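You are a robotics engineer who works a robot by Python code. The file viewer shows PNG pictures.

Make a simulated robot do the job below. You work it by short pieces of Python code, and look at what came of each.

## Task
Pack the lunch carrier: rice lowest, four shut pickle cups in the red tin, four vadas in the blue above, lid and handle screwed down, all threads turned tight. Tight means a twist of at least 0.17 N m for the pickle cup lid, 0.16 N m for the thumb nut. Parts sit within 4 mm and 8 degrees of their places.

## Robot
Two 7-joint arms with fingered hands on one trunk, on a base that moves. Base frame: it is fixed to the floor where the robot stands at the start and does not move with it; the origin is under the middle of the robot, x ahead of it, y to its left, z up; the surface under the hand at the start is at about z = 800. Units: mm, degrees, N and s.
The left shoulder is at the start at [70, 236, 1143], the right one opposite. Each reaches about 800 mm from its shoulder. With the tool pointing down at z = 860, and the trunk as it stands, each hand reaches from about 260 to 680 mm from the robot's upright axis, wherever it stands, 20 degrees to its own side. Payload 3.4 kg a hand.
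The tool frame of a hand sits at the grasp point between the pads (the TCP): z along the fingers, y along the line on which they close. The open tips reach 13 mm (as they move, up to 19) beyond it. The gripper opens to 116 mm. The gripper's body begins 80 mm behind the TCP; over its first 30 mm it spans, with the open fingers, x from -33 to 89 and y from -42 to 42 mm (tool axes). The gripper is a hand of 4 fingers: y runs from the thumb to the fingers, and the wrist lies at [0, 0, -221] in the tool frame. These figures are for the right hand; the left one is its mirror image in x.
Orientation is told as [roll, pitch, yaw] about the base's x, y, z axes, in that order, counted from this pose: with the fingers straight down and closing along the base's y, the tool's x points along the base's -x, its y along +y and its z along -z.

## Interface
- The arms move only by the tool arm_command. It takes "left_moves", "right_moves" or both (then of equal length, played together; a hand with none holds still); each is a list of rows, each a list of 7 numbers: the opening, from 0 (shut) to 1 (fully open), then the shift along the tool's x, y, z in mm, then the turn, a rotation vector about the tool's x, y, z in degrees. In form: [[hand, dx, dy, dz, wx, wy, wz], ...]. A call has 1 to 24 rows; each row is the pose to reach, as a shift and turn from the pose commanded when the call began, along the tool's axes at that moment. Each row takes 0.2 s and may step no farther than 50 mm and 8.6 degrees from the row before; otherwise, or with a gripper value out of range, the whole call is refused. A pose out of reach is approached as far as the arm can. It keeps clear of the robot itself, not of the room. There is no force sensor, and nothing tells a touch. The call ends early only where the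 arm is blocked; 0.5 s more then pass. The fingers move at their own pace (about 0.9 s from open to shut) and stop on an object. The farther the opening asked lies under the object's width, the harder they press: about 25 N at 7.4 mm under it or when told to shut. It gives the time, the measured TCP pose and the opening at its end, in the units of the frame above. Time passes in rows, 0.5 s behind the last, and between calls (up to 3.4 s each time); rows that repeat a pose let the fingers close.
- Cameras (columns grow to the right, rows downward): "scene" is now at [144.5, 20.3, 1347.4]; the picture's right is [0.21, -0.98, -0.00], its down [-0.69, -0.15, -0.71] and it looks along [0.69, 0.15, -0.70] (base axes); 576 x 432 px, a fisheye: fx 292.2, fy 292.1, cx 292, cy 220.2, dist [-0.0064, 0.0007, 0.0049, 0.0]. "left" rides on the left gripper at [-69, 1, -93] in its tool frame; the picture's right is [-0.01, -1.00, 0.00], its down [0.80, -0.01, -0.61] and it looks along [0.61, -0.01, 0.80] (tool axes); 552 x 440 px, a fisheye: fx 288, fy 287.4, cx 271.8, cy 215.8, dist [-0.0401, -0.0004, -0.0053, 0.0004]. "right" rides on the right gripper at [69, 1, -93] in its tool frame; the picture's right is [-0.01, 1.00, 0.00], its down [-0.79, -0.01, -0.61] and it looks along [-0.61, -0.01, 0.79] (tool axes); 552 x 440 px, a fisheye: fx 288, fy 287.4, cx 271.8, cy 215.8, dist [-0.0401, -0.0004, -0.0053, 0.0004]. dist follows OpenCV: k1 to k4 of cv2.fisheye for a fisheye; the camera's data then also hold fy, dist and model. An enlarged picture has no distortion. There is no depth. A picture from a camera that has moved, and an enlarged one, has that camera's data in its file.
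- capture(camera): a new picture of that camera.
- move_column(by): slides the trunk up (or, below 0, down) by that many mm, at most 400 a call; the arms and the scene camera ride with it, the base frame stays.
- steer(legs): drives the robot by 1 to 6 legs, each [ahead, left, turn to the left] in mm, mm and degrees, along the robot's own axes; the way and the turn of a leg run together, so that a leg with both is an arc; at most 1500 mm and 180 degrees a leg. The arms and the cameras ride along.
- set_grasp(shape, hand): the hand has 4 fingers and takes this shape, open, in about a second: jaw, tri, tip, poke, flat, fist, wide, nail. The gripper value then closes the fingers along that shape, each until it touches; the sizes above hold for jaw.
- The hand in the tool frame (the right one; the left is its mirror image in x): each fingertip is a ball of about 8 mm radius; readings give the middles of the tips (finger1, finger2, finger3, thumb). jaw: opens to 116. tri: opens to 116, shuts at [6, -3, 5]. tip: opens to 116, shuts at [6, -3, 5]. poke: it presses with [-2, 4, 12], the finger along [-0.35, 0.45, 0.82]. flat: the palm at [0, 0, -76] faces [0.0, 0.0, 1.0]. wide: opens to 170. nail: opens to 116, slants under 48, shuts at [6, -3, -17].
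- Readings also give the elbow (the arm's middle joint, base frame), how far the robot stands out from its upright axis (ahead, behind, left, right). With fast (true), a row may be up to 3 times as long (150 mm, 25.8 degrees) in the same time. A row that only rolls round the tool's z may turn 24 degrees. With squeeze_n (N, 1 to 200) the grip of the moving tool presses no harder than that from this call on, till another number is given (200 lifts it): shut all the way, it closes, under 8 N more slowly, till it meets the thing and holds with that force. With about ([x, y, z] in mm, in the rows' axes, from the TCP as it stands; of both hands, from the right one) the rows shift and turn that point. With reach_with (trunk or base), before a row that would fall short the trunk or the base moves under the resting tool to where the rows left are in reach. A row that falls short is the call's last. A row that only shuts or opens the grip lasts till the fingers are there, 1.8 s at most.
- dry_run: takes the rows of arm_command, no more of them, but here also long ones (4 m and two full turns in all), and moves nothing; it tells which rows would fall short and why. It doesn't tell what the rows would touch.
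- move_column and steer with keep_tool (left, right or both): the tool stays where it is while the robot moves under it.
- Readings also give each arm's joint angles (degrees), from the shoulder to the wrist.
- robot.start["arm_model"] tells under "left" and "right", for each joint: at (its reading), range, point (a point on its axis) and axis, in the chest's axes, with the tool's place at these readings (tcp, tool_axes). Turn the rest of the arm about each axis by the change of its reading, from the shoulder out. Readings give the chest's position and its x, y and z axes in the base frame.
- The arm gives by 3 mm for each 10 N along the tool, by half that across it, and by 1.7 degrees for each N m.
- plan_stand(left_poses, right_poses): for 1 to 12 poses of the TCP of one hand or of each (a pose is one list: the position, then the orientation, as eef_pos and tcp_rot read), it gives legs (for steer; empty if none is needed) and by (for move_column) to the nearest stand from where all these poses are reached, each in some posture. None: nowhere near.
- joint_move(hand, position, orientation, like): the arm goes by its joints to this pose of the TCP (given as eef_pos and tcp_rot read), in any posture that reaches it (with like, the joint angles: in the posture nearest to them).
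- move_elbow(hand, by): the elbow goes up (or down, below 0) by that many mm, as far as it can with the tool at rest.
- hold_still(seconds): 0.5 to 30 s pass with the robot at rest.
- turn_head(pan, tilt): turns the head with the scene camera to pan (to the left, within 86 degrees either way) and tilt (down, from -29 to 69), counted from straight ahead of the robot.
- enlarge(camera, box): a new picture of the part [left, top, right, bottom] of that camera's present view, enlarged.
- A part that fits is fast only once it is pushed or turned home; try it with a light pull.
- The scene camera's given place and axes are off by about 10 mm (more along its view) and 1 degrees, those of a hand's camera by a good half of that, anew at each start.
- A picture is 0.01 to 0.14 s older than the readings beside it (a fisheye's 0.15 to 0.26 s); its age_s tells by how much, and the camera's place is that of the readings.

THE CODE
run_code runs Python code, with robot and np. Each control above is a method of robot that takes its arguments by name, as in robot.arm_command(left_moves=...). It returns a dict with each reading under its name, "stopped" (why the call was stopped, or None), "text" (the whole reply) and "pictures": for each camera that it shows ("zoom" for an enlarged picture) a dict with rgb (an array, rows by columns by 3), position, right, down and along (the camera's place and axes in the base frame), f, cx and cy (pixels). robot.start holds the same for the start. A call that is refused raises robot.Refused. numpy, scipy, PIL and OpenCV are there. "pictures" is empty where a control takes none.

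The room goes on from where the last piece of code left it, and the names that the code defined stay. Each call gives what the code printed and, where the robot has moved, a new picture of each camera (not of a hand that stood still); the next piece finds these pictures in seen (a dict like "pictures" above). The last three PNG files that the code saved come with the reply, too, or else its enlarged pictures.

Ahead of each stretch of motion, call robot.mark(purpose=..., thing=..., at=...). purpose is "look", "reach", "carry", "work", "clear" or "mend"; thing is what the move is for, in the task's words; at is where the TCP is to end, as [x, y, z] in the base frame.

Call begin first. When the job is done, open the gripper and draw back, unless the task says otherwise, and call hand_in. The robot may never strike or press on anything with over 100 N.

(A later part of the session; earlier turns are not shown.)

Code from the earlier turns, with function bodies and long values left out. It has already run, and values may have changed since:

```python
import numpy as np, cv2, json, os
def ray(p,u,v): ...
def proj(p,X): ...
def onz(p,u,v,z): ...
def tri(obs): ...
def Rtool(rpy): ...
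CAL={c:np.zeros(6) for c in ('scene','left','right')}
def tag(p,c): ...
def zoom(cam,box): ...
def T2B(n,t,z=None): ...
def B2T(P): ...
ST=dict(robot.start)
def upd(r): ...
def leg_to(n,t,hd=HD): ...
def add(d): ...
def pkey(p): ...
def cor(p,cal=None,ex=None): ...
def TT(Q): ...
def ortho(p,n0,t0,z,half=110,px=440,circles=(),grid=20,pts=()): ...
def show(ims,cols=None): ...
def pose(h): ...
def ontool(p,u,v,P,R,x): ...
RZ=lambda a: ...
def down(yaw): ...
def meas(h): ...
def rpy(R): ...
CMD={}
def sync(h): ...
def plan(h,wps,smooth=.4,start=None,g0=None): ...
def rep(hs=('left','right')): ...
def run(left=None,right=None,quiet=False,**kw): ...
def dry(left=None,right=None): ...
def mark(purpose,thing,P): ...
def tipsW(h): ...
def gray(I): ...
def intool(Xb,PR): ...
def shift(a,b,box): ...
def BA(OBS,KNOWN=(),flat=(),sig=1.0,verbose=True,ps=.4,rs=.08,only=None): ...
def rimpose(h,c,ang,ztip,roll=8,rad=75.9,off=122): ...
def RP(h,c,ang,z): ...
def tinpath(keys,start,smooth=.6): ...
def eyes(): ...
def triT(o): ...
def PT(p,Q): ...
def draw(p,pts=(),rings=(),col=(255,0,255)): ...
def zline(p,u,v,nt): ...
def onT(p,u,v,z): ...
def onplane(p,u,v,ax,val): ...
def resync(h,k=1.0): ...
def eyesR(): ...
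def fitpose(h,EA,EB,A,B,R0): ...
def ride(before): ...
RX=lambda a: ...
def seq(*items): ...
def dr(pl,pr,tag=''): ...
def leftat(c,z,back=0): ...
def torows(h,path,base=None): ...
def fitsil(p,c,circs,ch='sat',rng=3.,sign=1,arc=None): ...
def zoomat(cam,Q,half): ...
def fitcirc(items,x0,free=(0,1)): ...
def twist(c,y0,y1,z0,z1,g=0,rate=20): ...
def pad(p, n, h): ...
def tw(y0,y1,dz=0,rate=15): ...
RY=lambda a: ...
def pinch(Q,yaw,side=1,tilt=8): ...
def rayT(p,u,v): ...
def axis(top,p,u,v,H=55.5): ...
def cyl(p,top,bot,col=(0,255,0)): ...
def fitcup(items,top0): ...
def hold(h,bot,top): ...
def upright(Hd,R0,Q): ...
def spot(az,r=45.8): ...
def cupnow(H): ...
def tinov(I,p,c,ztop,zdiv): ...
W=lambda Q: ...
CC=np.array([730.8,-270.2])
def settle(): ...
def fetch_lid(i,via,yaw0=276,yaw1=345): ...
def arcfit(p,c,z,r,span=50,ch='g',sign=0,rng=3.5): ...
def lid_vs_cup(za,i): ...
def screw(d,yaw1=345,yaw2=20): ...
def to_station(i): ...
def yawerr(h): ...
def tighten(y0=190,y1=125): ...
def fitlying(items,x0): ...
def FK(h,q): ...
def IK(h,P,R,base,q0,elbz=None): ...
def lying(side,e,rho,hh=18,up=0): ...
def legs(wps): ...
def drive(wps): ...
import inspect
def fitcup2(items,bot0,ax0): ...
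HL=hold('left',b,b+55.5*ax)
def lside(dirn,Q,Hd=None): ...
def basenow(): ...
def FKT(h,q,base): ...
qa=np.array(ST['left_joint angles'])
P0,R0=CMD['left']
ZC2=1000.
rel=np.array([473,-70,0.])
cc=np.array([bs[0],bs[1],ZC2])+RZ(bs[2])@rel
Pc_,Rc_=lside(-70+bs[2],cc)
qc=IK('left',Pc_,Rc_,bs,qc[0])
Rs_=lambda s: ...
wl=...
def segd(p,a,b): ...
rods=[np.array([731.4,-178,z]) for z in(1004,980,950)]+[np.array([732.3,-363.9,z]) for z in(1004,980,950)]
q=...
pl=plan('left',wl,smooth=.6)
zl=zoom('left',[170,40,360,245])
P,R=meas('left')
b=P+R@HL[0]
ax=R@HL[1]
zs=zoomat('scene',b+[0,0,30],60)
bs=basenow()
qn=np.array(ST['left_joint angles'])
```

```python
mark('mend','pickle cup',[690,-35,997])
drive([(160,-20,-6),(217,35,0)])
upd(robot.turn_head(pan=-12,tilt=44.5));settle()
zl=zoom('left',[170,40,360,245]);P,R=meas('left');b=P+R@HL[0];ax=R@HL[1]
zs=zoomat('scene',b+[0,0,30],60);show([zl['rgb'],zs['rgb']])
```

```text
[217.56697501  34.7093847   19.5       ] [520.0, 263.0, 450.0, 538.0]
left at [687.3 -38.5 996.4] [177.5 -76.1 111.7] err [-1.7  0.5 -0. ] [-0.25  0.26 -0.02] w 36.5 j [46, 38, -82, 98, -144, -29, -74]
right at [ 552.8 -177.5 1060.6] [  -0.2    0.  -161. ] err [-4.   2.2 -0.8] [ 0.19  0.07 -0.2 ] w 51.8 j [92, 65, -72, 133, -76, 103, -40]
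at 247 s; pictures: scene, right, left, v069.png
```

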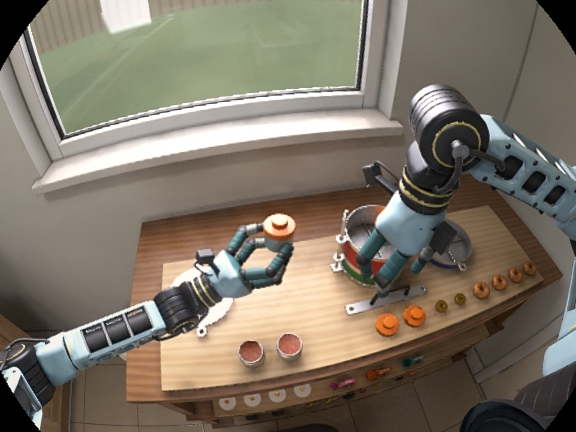

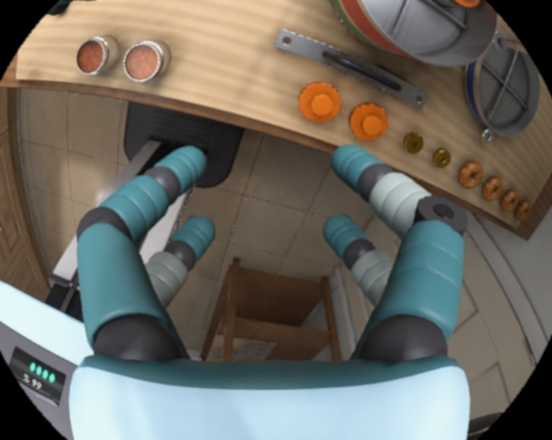

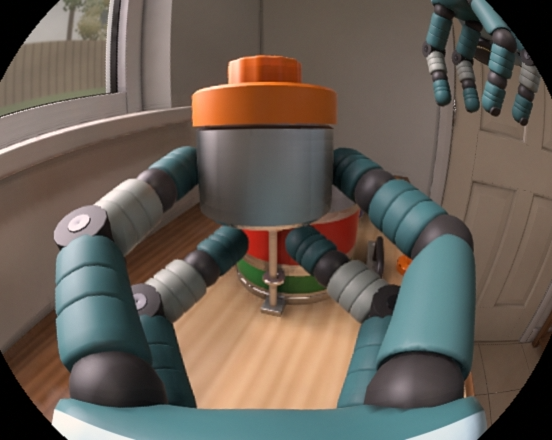

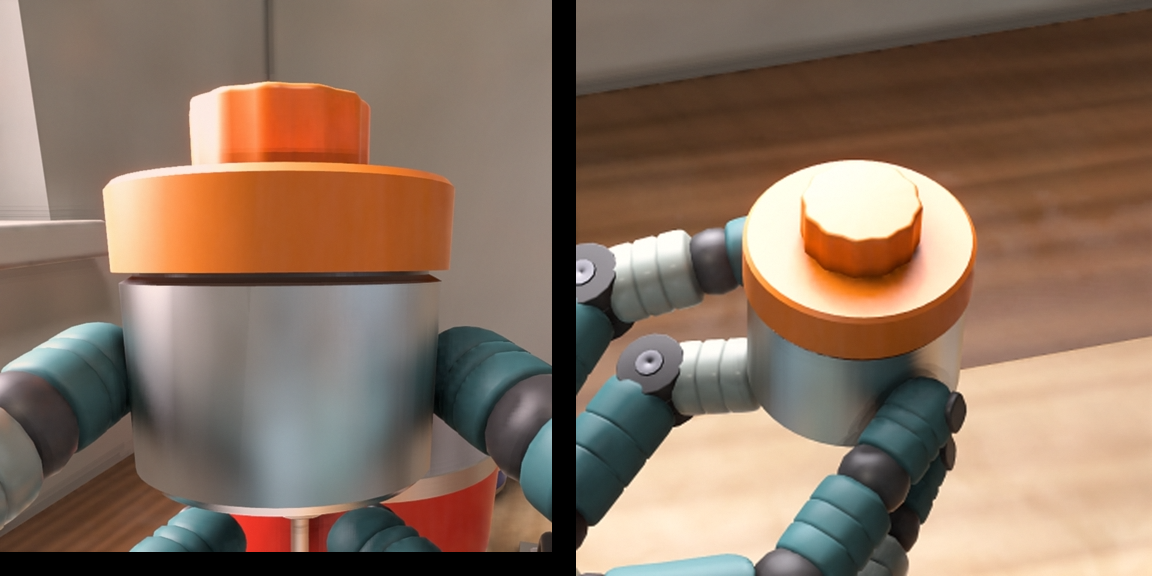

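```python
P,R=meas('left')
itL=[(zl,[(235,85),(280,82),(325,85)],55.3,12.3,1),(zl,[(150,168),(280,162),(410,170)],44,25.0,1),(zl,[(150,272),(280,272),(420,270)],32,26,1),(zl,[(190,496),(280,508),(375,494)],1.5,25,1)]
sides=[(zl,[(104,195),(110,268),(454,192),(450,265)],26)]
b,ax,e=fitcup2(itL,b,ax);print('left only',b.round(1),ax.round(3),R.T@(b-P),R.T@ax,e)
show([cyl(zl,b+55.5*ax,b),cyl(zs,b+55.5*ax,b)])
```

```text
left only [ 688.3  -41.  1000.9] [ 0.03  -0.086  0.996] [-3.74896592  0.20049777  3.67832071] [-0.94467938  0.01032046  0.32783281] [ 0.9  0.8  0.2 -1.6  0.  -0.1  0.4  0.8 -0.9 -1.5  2.1 -1.6  0.4  0.9
  0.3  1.2]
at 247 s; pictures: v070.png
```

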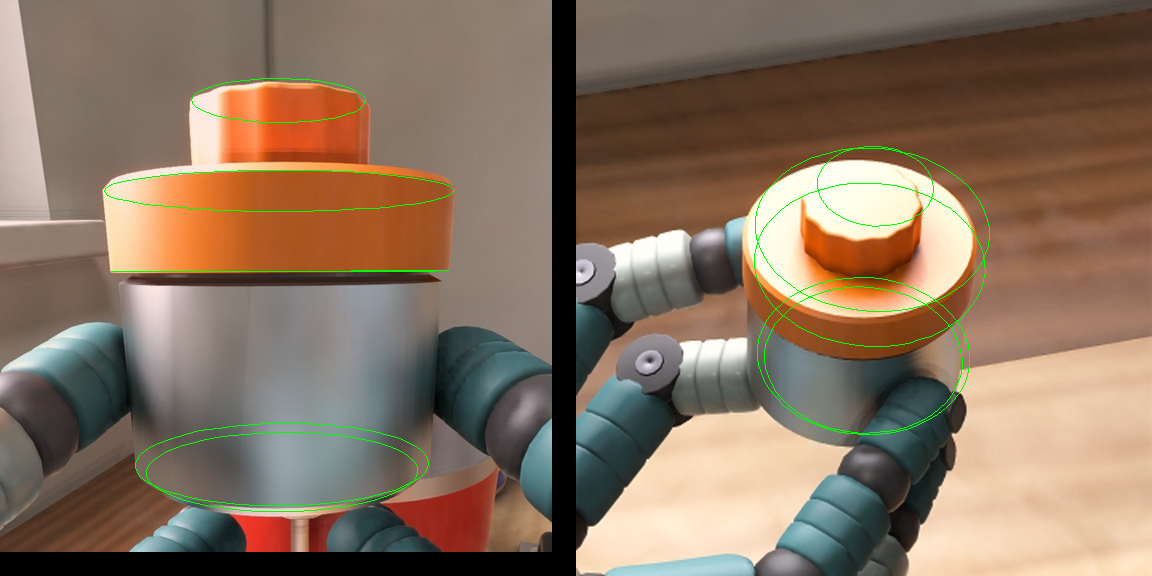

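```python
HL=hold('left',b,b+55.5*ax)
STN=np.array([690.,-38]);ZC=1000.
PLs,RLs=upright(HL,CMD['left'][1],[*STN,ZC])
pl=plan('left',[(PLs,RLs,None,50,10)])
pr=plan('right',[([610,-120,1095],down(198),.48,200),([683,-45,1098],down(196),.5,200),([*STN,1078],down(195),.5,60)])
dry(left=pl,right=pr)
mark('reach','pickle cup lid',[*STN,ZC+46.5])
run(left=pl,right=pr,quiet=True);settle();rep()
P,R=meas('left');b=P+R@HL[0];ax=R@HL[1];print(b,ax)
za=zoom('right',[190,70,355,235]);zl=zoom('left',[150,0,390,240])
show([cyl(za,b+55.5*ax,b),cyl(zl,b+55.5*ax,b)])
```

```text
9 rows; every row is in reach
left fingertips at the last pose, as now bent (base frame): [[681.0, 225.0, 1016.0], [671.0, 207.0, 978.0], [655.0, 192.0, 978.0], [635.0, 187.0, 1014.0]]
right fingertips at the last pose, as now bent (base frame): [[697.0, 185.0, 1075.0], [666.0, 163.0, 1075.0], [627.0, 219.0, 1074.0], [657.0, 240.0, 1075.0]]
left at [688.3 -35.5 995.8] [179.1 -70.9 110.4] err [-0.9  0.4  0.5] [-0.06  0.29  0.19] w 37.3 j [44, 36, -82, 93, -144, -37, -75]
right at [ 692.   -37.  1079.4] [   0.     0.  -165.3] err [2.  1.  1.4] [ 0.   0.  -0.3] w 56.5 j [101, 25, -85, 89, -81, 100, -40]
[ 689.17913647  -37.60183493 1000.54707565] [0.00511893 0.00106701 0.99998633]
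at 250 s; pictures: scene, right, left, v071.png
```

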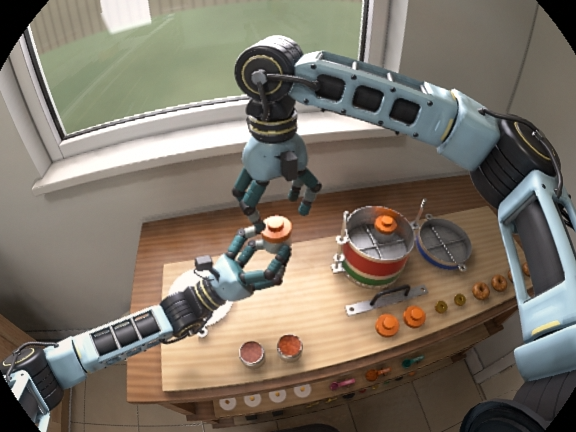

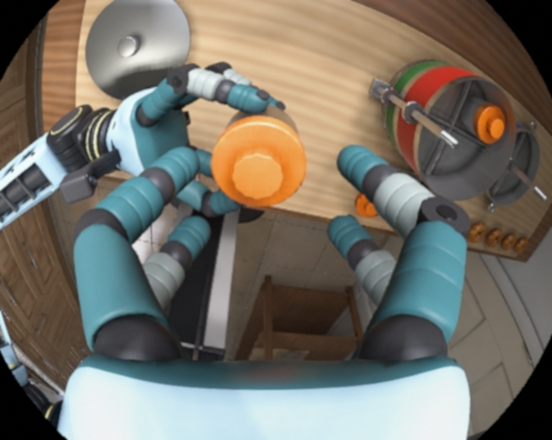

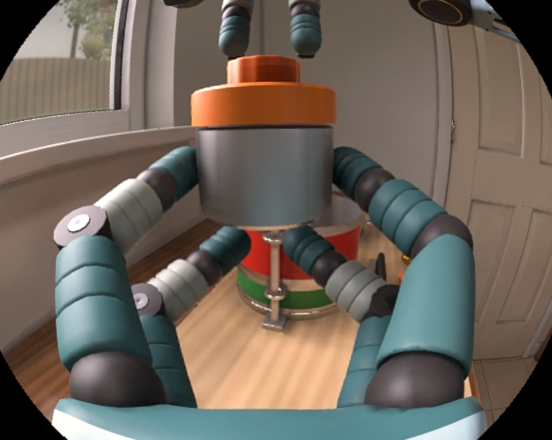

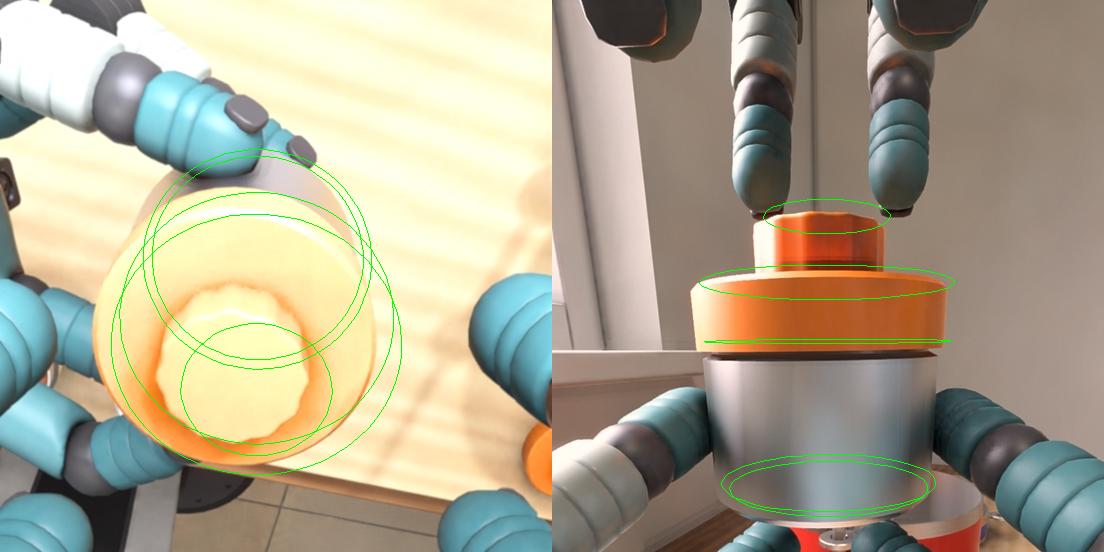

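```python
def camtool(p,h):
    P,R=meas(h);return (R.T@(B2T(np.array(p['position']))-P)).round(2),(R.T@B2T(np.array(p['along']))).round(4),(R.T@B2T(np.array(p['right']))).round(4)
print(camtool(zl,'left'),camtool(za,'right'))
r=robot.capture(camera='right');print({k:r[k] for k in r if 'eef' in k or 'rot' in k},ST['right_eef_pos'],ST['left_eef_pos'])
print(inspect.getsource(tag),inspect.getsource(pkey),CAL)
show([za['rgb'],zl['rgb']])
```

```text
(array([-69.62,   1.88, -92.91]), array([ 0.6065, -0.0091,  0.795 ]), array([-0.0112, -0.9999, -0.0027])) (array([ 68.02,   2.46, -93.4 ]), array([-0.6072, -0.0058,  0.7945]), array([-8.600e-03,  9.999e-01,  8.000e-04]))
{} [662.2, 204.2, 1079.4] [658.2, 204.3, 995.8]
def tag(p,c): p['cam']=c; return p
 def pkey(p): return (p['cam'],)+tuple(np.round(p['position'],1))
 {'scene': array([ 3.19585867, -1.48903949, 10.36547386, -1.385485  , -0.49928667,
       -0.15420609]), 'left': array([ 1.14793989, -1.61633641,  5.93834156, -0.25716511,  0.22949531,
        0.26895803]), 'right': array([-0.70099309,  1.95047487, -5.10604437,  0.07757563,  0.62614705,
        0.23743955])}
at 250 s; pictures: v072.png
```

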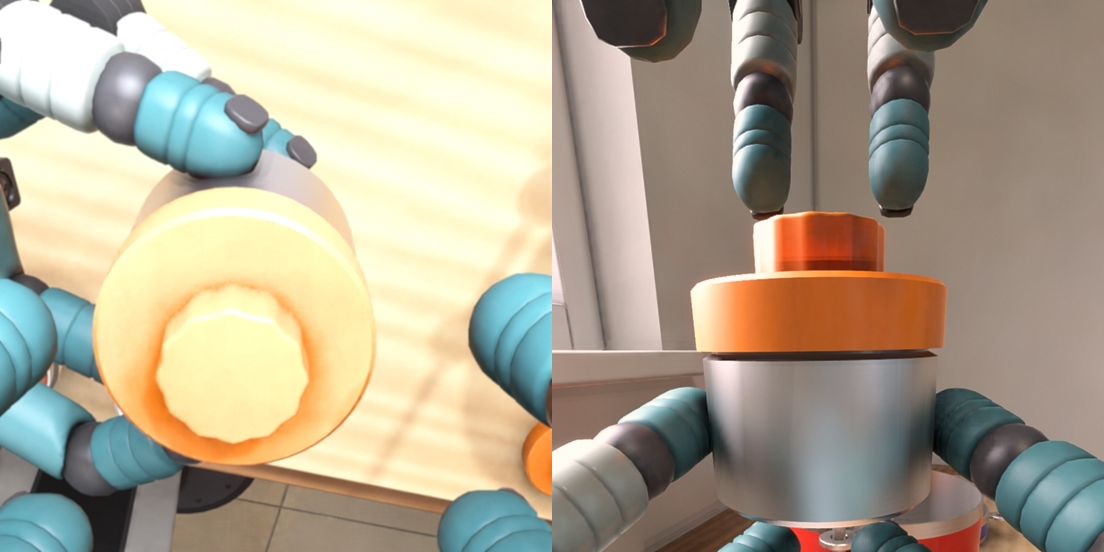

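```python
CT={'left':np.array([-69.,1.2,-93]),'right':np.array([69.,1.2,-93])}
def anch(p):
    """same picture, camera placed by its fixed mount on the measured TCP"""
    h=p['cam'];P,R=meas(h);q=dict(p);q['position']=TT(P+R@CT[h]);return q
zq=anch(za);P,R=meas('right')
print(fitcirc([(zq,[(95,325),(372,325),(235,464),(130,415),(340,415)],-1,26),(zq,[(235,187),(180,197),(290,199)],-12,26)],[690,-35,1045],free=(0,1,2)))
print(fitcirc([(zq,[(95,325),(372,325),(235,464),(130,415),(340,415)],-1,26),(zq,[(235,187),(180,197),(290,199)],-12,26)],[690,-35,1045],free=(0,1)))
print(onT(zq,232,377,1056.3),'tcp',P)
zlq=anch(zl);print(tipsW('right'))
show([draw(zlq,pts=list(tipsW('right')))])
```

```text
(array([ 687.79,  -32.19, 1037.73]), np.float64(0.78))
(array([ 691.1 ,  -31.64, 1045.  ]), np.float64(2.09))
[ 692.5  -31.3 1056.3] tcp [ 691.97997191  -37.01619213 1079.4       ]
[[ 719.2  -67.4 1076. ]
 [ 682.6  -76.8 1075.5]
 [ 664.    -6.3 1073.8]
 [ 700.8    3.8 1075.6]]
at 250 s; pictures: v073.png
```

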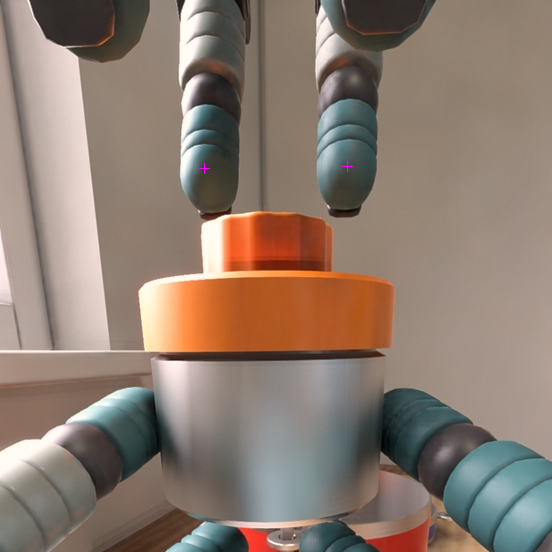

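```python
o,d1=rayT(zlq,209,183);o,d2=rayT(zlq,346,181);print(zl['f'],zl['cx'],zl['cy'])
L=38/np.linalg.norm(d1/np.linalg.norm(d1)-d2/np.linalg.norm(d2));T1=o+L*d1/np.linalg.norm(d1);T2=o+L*d2/np.linalg.norm(d2);print('tips',T1.round(1),T2.round(1),'cam',o.round(1))
o,d=rayT(zlq,345,216);print('nail end',(o+(L-3)*d/np.linalg.norm(d)).round(1))
for r_ in(26,25.6):
    itL=[(zlq,[(235,214),(268,212),(300,214)],55.3,12.3,1),(zlq,[(180,274),(268,271),(360,275)],44,r_-1,1),(zlq,[(170,351),(268,352),(370,350)],32,r_,1),(zlq,[(200,512),(268,521),(335,512)],1.5,r_-1,1)]
    sides=[(zlq,[(140,293),(144,347),(394,290),(392,345)],r_)]
    b2,ax2,e=fitcup2(itL,b,ax);print(r_,b2.round(1),ax2.round(3),'disc top',(b2+44*ax2).round(1),e)
print(fitcirc([(zq,[(95,325),(372,325),(235,464),(130,415),(340,415)],-1,25.6),(zq,[(235,187),(180,197),(290,199)],-12,25.6)],[690,-35,1045],free=(0,1,2)))
```

```text
461.1 280.9 504.4
tips [ 720.5  -72.4 1074.2] [ 684.6  -84.8 1074.7] cam [ 653.2   62.7 1030.3]
nail end [ 684.4  -84.  1066.1]
26 [690.2 -37.6 998.4] [0.002 0.011 1.   ] disc top [ 690.3  -37.1 1042.4] [ 0.7  0.8  0.4 -1.5 -0.1 -1.   0.4  1.4  0.3 -1.4  0.7 -1.1  0.   1.3
 -0.5  1.7]
25.6 [689.9 -36.8 998.3] [0.003 0.008 1.   ] disc top [ 690.   -36.4 1042.3] [ 1.4  1.5  1.  -1.5  0.1 -1.1  0.2  1.3  0.1 -2.2 -0.2 -1.9  1.4  2.7
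  0.9  3. ]
(array([ 688.84,  -32.01, 1039.82]), np.float64(0.76))
at 250 s; pictures: none, as the robot has not moved
```

```python
P,R=CMD['right'];Q=P+[-3,5.3,-34.8]
mark('reach','pickle cup lid',Q)
pr=plan('right',[(Q+[0,0,20],None,.48,50),(Q,None,.46,35)])
run(right=pr);zl=zoom('left',[150,0,390,240]);za=zoom('right',[190,90,355,255]);show([zl['rgb'],za['rgb']])
```

```text
right at [ 687.   -34.1 1044.7] [   0.     0.  -165.3] err [-0.  -1.4  1.5] [ 0.   0.  -0.3] w 53.8 j [97, 25, -87, 92, -83, 96, -38]
at 252 s; pictures: scene, right, v074.png
```

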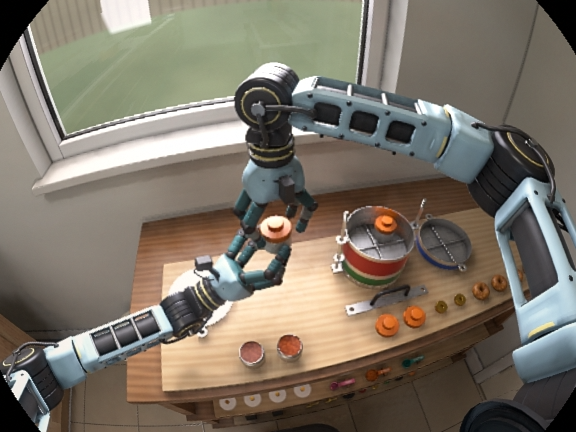

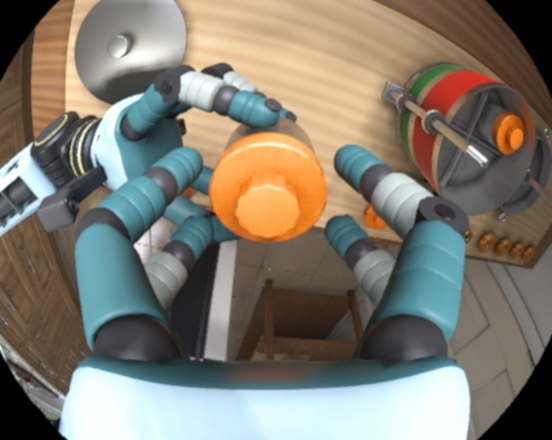

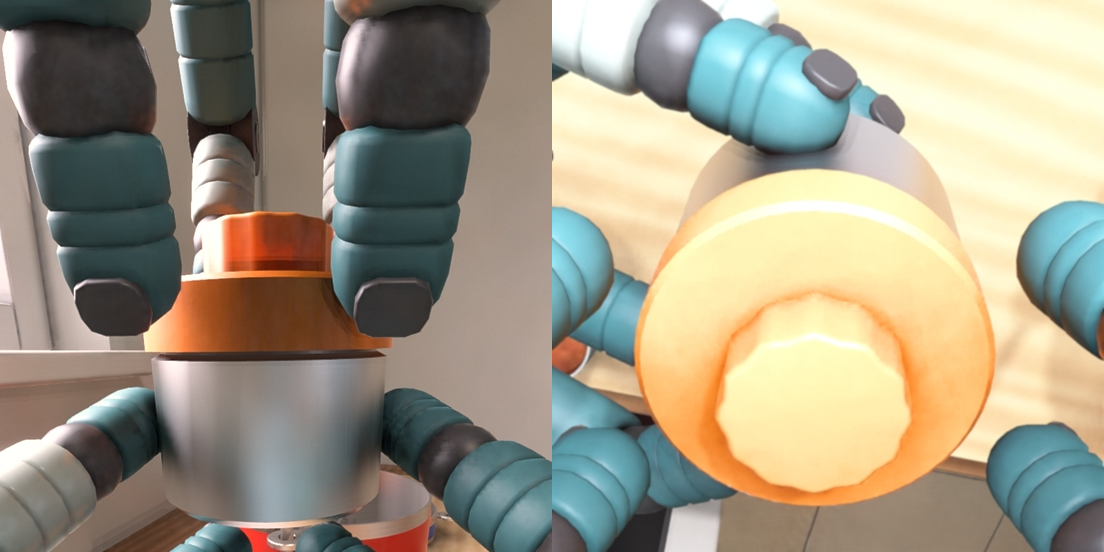

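```python
P,R=CMD['right'];Q=P+[0,0,-2]
mark('reach','pickle cup lid',Q)
run(right=[(Q,R,.42),(Q,R,.3),(Q,R,0),(Q,R,0)]);print(ST['right_fingertips'])
if not 30<ST['right_width']<40: raise RuntimeError('width')
def tighten2(y0,y1):
    P,R=CMD['right'];mark('work','pickle cup lid',P)
    l0,r0=yawerr('left'),yawerr('right');zc0=zoom('left',[150,0,390,240]);za0=zoom('right',[190,90,355,255])
    run(right=twist(P[:2],y0,y1,P[2],P[2]-.4,rate=15),quiet=True);settle();l1,r1=yawerr('left'),yawerr('right');rep()
    print('twist left %.2f right %.2f deg -> %.2f / %.2f Nm'%(l1-l0,r1-r0,-(l1-l0)/1.7,(r1-r0)/1.7))
    zc1=zoom('left',[150,0,390,240]);za1=zoom('right',[190,90,355,255]);show([zc0['rgb'],zc1['rgb'],za0['rgb'],za1['rgb']],2)
tighten2(195,135)
```

```text
right at [ 687.3  -34.1 1043.4] [   0.     0.  -165.4] err [ 0.3 -1.4  2.2] [ 0.   0.  -0.4] w 38.9 j [97, 26, -87, 92, -83, 96, -38]
[[18.9, 25.2, 4.3], [-19.1, 22.7, 2.6], [-18.9, -23.7, 4.5], [19.0, -26.1, 2.5]]
left at [688.2 -35.7 995.6] [179.1 -70.9 109.8] err [-0.9  0.2  0.3] [-0.06  0.29 -0.41] w 36.3 j [44, 36, -82, 93, -144, -37, -74]
right at [ 687.3  -33.3 1041.5] [ -0.4   0.  135.2] err [ 0.3 -0.6  0.7] [ 0.28 -0.28  0.2 ] w 38.0 j [100, 26, -90, 92, -81, 94, 21]
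twist left -0.59 right 0.60 deg -> 0.35 / 0.35 Nm
at 256 s; pictures: scene, right, v075.png
```

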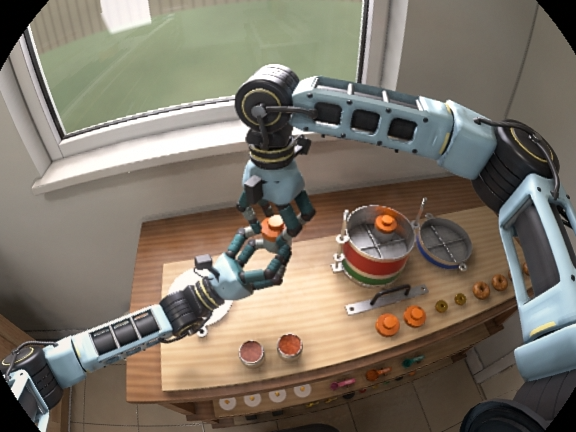

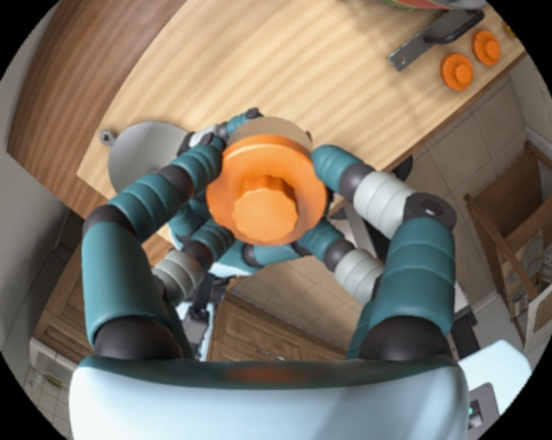

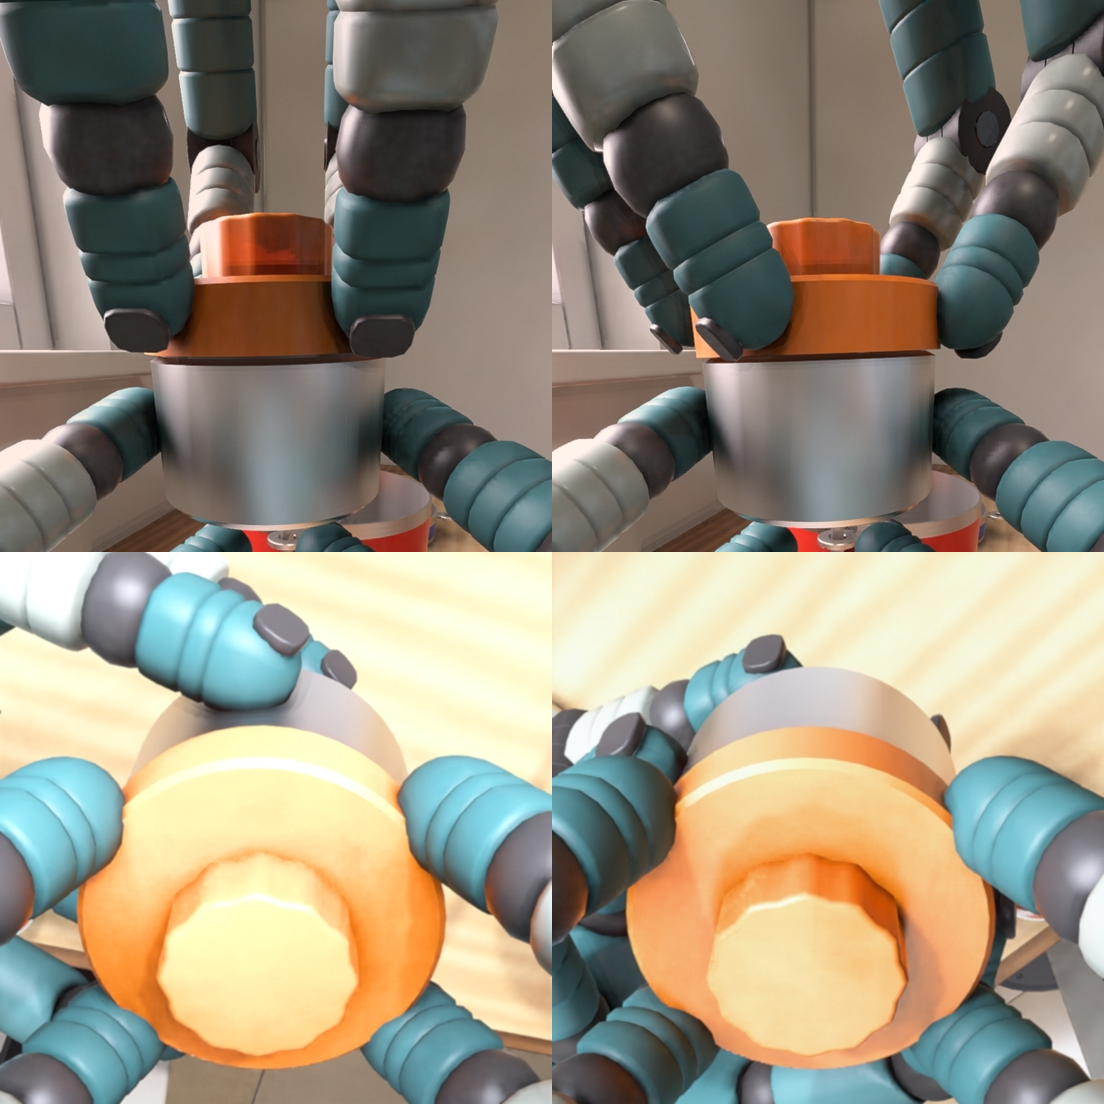

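```python
P,R=CMD['right'];K=np.array([P[0]+.3,P[1]-.6,1054.])
Pk,Rk=pinch(K,125,side=-1,tilt=7);print(Pk,Rk.round(2))
pr=[(P,R,.43),(P,R,.43)]+plan('right',[(P+[0,0,16],None,.43,50),(Pk+[0,0,1],Rk,.36,50,25),(Pk,Rk,.3,20,25,.2)],g0=.43,smooth=.3)
mark('reach','pickle cup',Pk)
run(right=pr,quiet=True);settle();rep();print(tipsW('right'))
zl=zoom('left',[170,0,370,200]);za=zoom('right',[190,130,355,295]);show([zl['rgb'],za['rgb']])
```

```text
[ 697.7881841   -48.27867922 1060.98048444] [[ 0.57 -0.82  0.07]
 [-0.81 -0.57 -0.1 ]
 [ 0.12  0.   -0.99]]
left at [688.3 -35.4 995.8] [179.  -70.9 110.3] err [-0.8  0.5  0.5] [-0.05  0.26 -0.01] w 37.4 j [44, 36, -81, 93, -144, -36, -75]
right at [ 698.1  -49.9 1061.3] [ -0.2   6.9 124.6] err [ 0.3 -1.6  0.3] [ 0.2  -0.11 -0.38] w 34.7 j [104, 25, -91, 92, -84, 98, 32]
[[ 688.8  -79.9 1058.3]
 [ 666.1  -49.3 1054.2]
 [ 708.3  -20.6 1054.4]
 [ 729.   -50.7 1059. ]]
at 260 s; pictures: scene, right, v076.png
```

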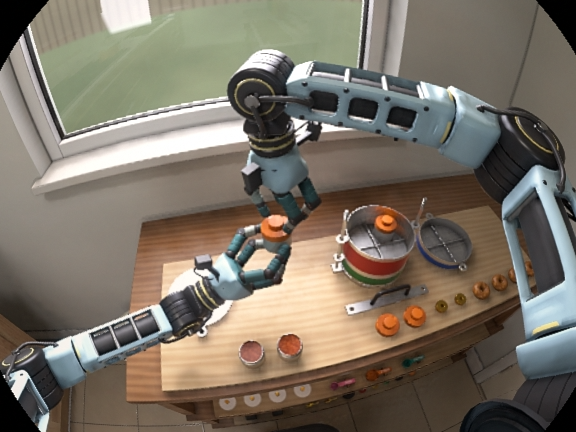

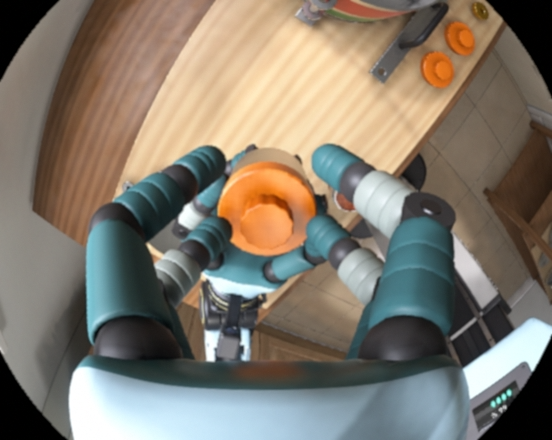

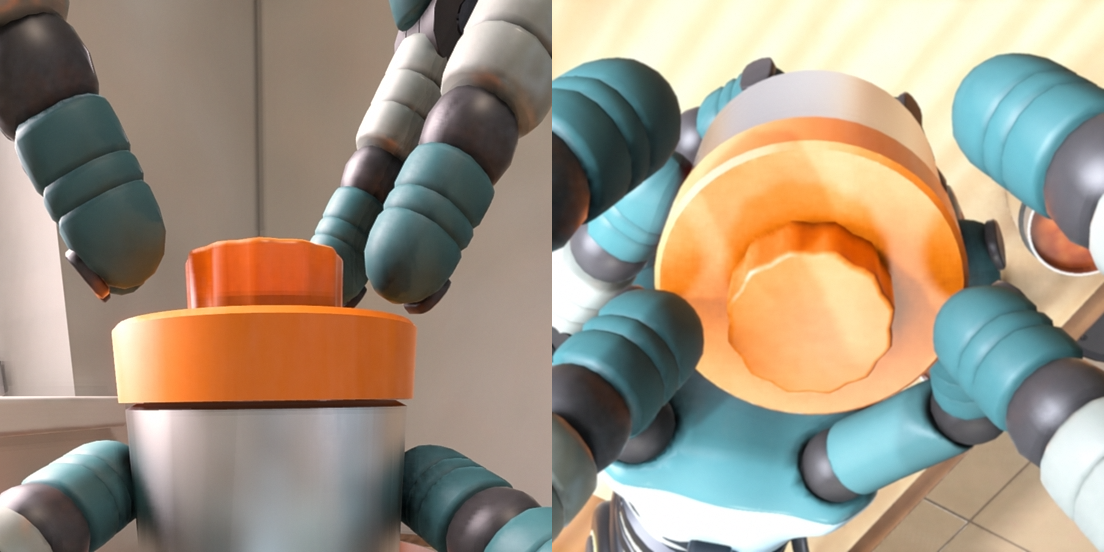

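```python
P,R=CMD['right'];Q=P+R@[1.2,-.6,0];Q[2]=P[2]
mark('reach','pickle cup',Q-[0,0,2.2])
run(right=[(Q,R,.245),(Q-[0,0,1.1],R,.24),(Q-[0,0,2.2],R,.235),(Q-[0,0,2.2],R,.1),(Q-[0,0,2.2],R,.1)]);print(ST['right_fingertips'])
zl=zoom('left',[170,0,370,200]);za=zoom('right',[190,130,355,295]);show([zl['rgb'],za['rgb']])
```

```text
right at [ 700.4  -50.3 1058.4] [ -0.3   6.9 124.6] err [ 1.4 -1.4 -0.4] [ 0.25 -0.19 -0.36] w 17.0 j [104, 25, -91, 92, -84, 97, 31]
[[19.3, 4.5, -1.6], [-19.0, 17.5, 3.3], [-18.8, -17.7, 4.3], [17.9, -7.2, 0.7]]
at 266 s; pictures: scene, right, v077.png
```

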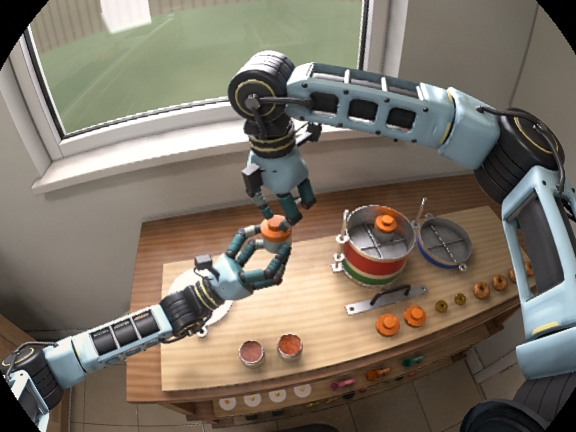

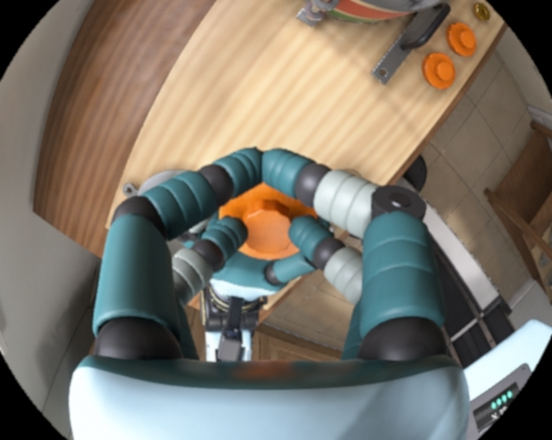

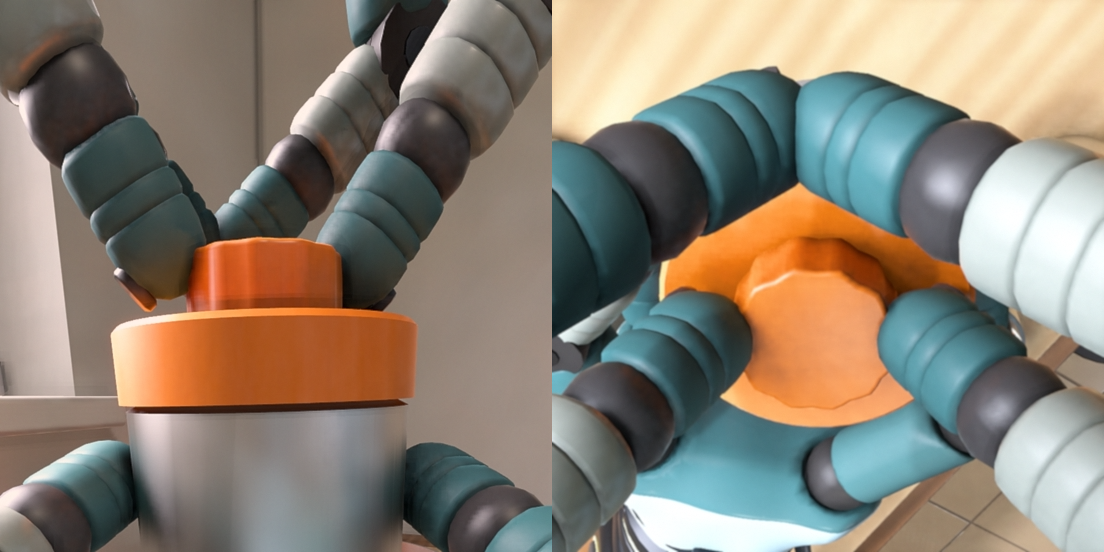

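```python
PL,RL=CMD['left']
mark('clear','pickle cup',PL)
run(left=[(PL,RL,.45),(PL,RL,.58),(PL,RL,.6)],quiet=True);rep();print(ST['right_fingertips'])
zl=zoom('left',[150,0,390,240]);za=zoom('right',[190,130,355,295]);zs=zoomat('scene',[689,-34,1030],60);show([zl['rgb'],za['rgb'],zs['rgb']])
```

```text
left at [688.3 -35.5 996. ] [179.1 -70.8 110.3] err [-0.9  0.4  0.7] [-0.15  0.26  0.09] w 69.6 j [44, 36, -81, 93, -144, -36, -75]
right at [ 700.3  -50.4 1058. ] [ -0.2   6.9 124.6] err [ 1.3 -1.5 -0.8] [ 0.2  -0.11 -0.38] w 17.0 j [103, 25, -91, 92, -84, 97, 31]
[[19.3, 4.5, -1.6], [-19.0, 17.5, 3.3], [-18.8, -17.7, 4.3], [17.9, -7.2, 0.7]]
at 267 s; pictures: scene, left, v078.png
```

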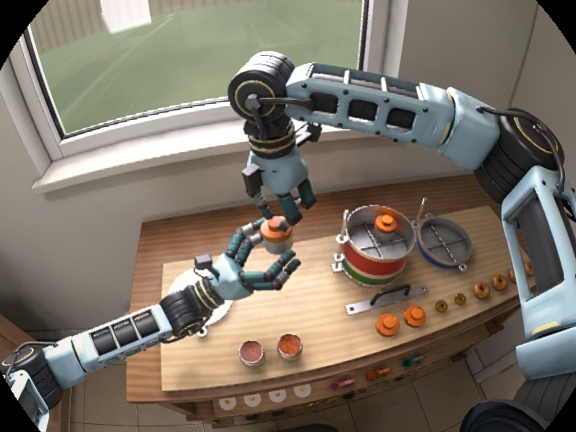

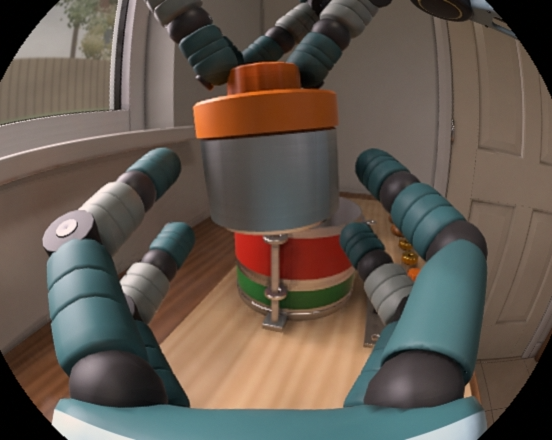

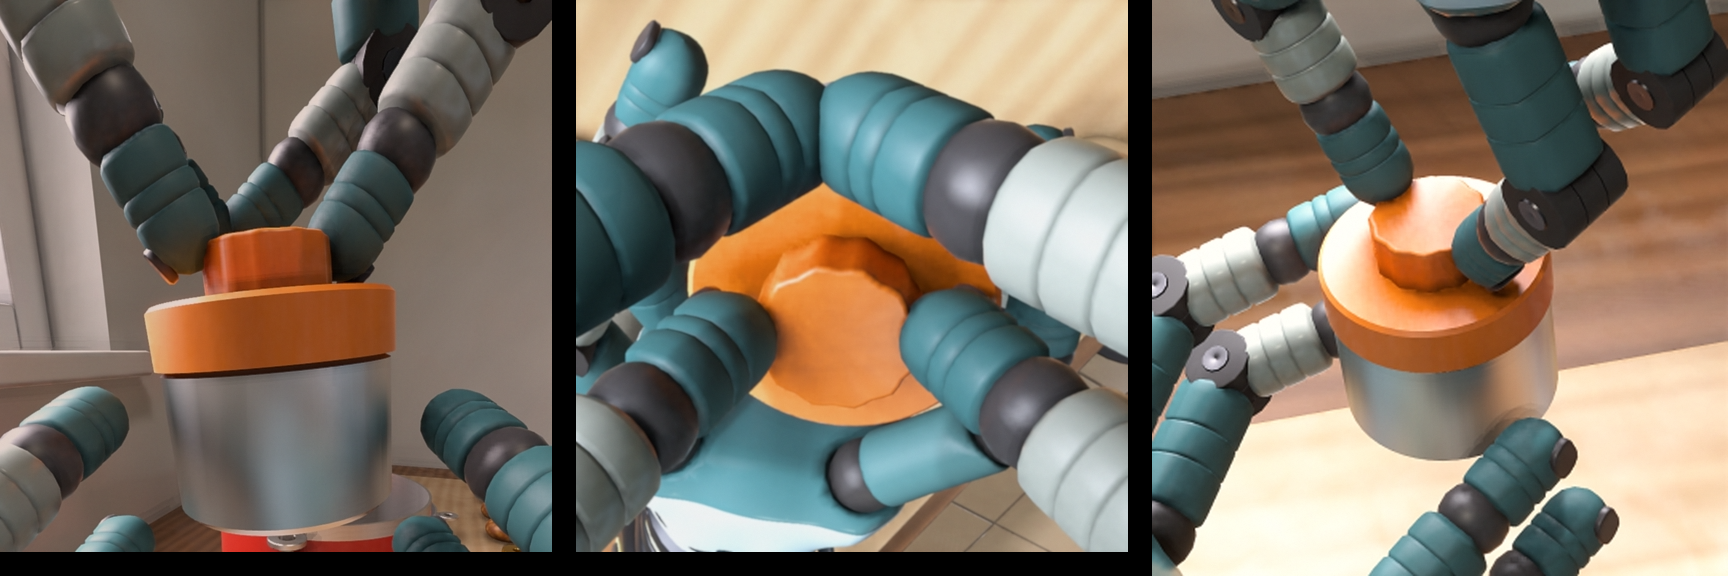

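```python
upd(robot.hold_still(seconds=1));zl2=zoom('left',[150,0,390,240])
def flow(a,b,box):
    x0,y0,x1,y1=box;A=a['rgb'][y0:y1,x0:x1].mean(2).astype(np.float32);B=b['rgb'][y0:y1,x0:x1].mean(2).astype(np.float32)
    return np.round(cv2.phaseCorrelate(A,B,cv2.createHanningWindow(A.shape[::-1],cv2.CV_32F))[0],2)
print('cup',flow(zl,zl2,(130,290,420,400)),'finger',flow(zl,zl2,(60,60,220,230)))
zlq=anch(zl2)
itL=[(zlq,[(235,231),(268,227),(300,227)],55.3,12.3,1),(zlq,[(190,294),(268,286),(360,283)],44,25,1),(zlq,[(180,374),(268,366),(370,355)],32,26,1),(zlq,[(220,524),(285,530),(345,515)],1.5,25,1)]
sides=[(zlq,[(145,318),(153,370),(395,295),(395,347)],26)]
b2,ax2,e=fitcup2(itL,b,ax);print(b2.round(1),ax2.round(3),'top',(b2+55.5*ax2).round(1),e);print(tipsW('right'))
show([cyl(zlq,b2+55.5*ax2,b2),zl2['rgb']])
```

```text
cup [-0.22 -0.11] finger [ 0.02 -0.09]
[687.4 -39.9 996.7] [0.07  0.046 0.996] top [ 691.4  -37.4 1052. ] [ 0.6  0.9  1.1 -2.8 -1.4 -0.1  3.1  1.   0.6 -2.1  1.5 -3.   0.5  1.3
  1.1  1.2]
[[ 707.4  -68.6 1061.9]
 [ 675.5  -45.2 1052.4]
 [ 704.6  -25.4 1051.5]
 [ 716.4  -61.  1059.5]]
at 268 s; pictures: scene, v079.png
```

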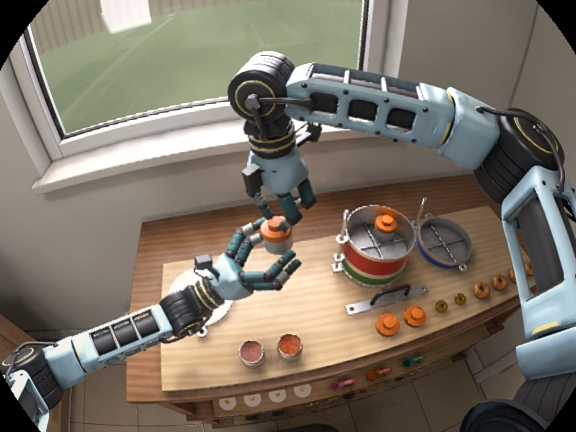

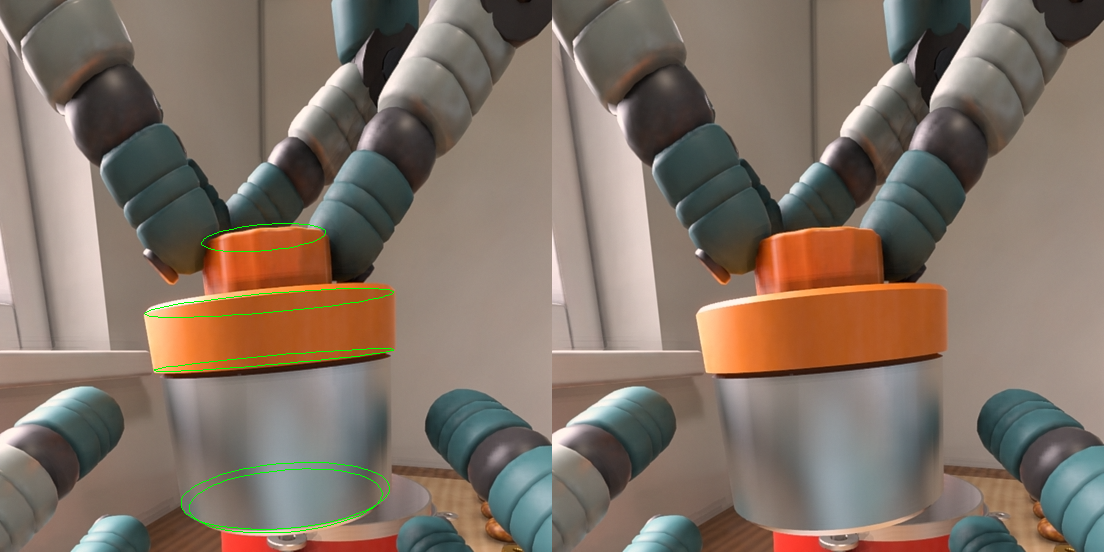

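```python
zq=anch(za);top=onT(zq,259,338,1051.5).astype(float);print(top,tipsW('right')[1:3].mean(0))
top=(top+np.r_[tipsW('right')[1:3].mean(0)[:2],1051.5])/2
H=hold('right',top-55.5*ax2,top);print(H)
HLn=(np.array([-3.5,0,3.]),np.array([-np.cos(np.radians(15)),0,np.sin(np.radians(15))]))
STN=np.array([735.,-45]);ZC=1000.;LD=-76
def lstn(back=0,dz=0):
    P,R=lside(LD,[*STN,ZC+dz],HLn);return P-back*np.array([np.cos(np.radians(LD)),np.sin(np.radians(LD)),0]),R
PL,RL=CMD['left'];u=np.array([np.cos(np.radians(-70)),np.sin(np.radians(-70)),0])
pl=plan('left',[(PL-45*u,None,.62,110),(*lstn(165),.62,170)])
S2=spot(135);inw=(CC-S2)/45.8
R0=CMD['right'][1];Pa,Ra=upright(H,R0,[*(S2+2*inw),940])
off=Pa-[*(S2+2*inw),940]
pr=plan('right',[(np.array([692,-70,1008])+off,Ra,None,90),(np.array([684,-170,1015])+off,Ra,None,170),(np.array([698,-238,1005])+off,Ra,None,150),(Pa,Ra,None,100)],smooth=.6)
pr=pad(pr,2,'right');dry(left=pl,right=pr);print(rpy(Ra),Pa)
mark('carry','pickle cup',Pa-[0,0,74])
run(left=pl,right=pr,quiet=True);settle();rep();print(ST['right_fingertips'])
t_,b_=cupnow(H);print(t_.round(1),b_.round(1),S2)
zs=zoomat('scene',[*CC,940],105);za=zoom('right',[130,80,420,370]);zl=zoomat('left',[*S2,950],70)
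show([cyl(zs,t_,b_),za['rgb'],cyl(zl,t_,b_)])
```

```text
[ 691.8  -36.6 1051.5] [ 690.05  -35.3  1051.95]
(array([-24.70845944,   4.40892246,  59.24967846]), array([ 0.12198838, -0.08741601, -0.9886745 ]))
16 rows; every row is in reach
left fingertips at the last pose, as now bent (base frame): [[646.0, 374.0, 1015.0], [651.0, 365.0, 979.0], [582.0, 318.0, 979.0], [575.0, 326.0, 1016.0]]
right fingertips at the last pose, as now bent (base frame): [[766.0, -9.0, 1005.0], [729.0, 2.0, 994.0], [749.0, 31.0, 998.0], [772.0, 0.0, 1004.0]]
[ -5.05280313   7.00687146 124.38352383] [ 708.74160988 -254.11627753 1001.97820183]
left at [694.9 117.4 996.6] [-179.2  -74.7  103.3] err [0.3 0.4 0.8] [-0.34  0.13  0.07] w 71.4 j [56, 58, -93, 93, -152, -55, -55]
right at [ 708.6 -255.8 1002.8] [ -4.9   6.8 124.1] err [-0.2 -1.7  0.8] [ 0.09  0.24 -0.3 ] w 11.5 j [97, 61, -93, 105, -94, 88, 9]
[[18.8, 12.9, 5.1], [-18.4, 13.9, 4.2], [-18.6, -12.5, 3.5], [18.3, -14.2, 5.2]]
[ 699.5 -241.   996.4] [ 699.3 -240.9  940.9] [ 698.2453841  -237.98452261]
at 273 s; pictures: scene, right, left, v080.png
```

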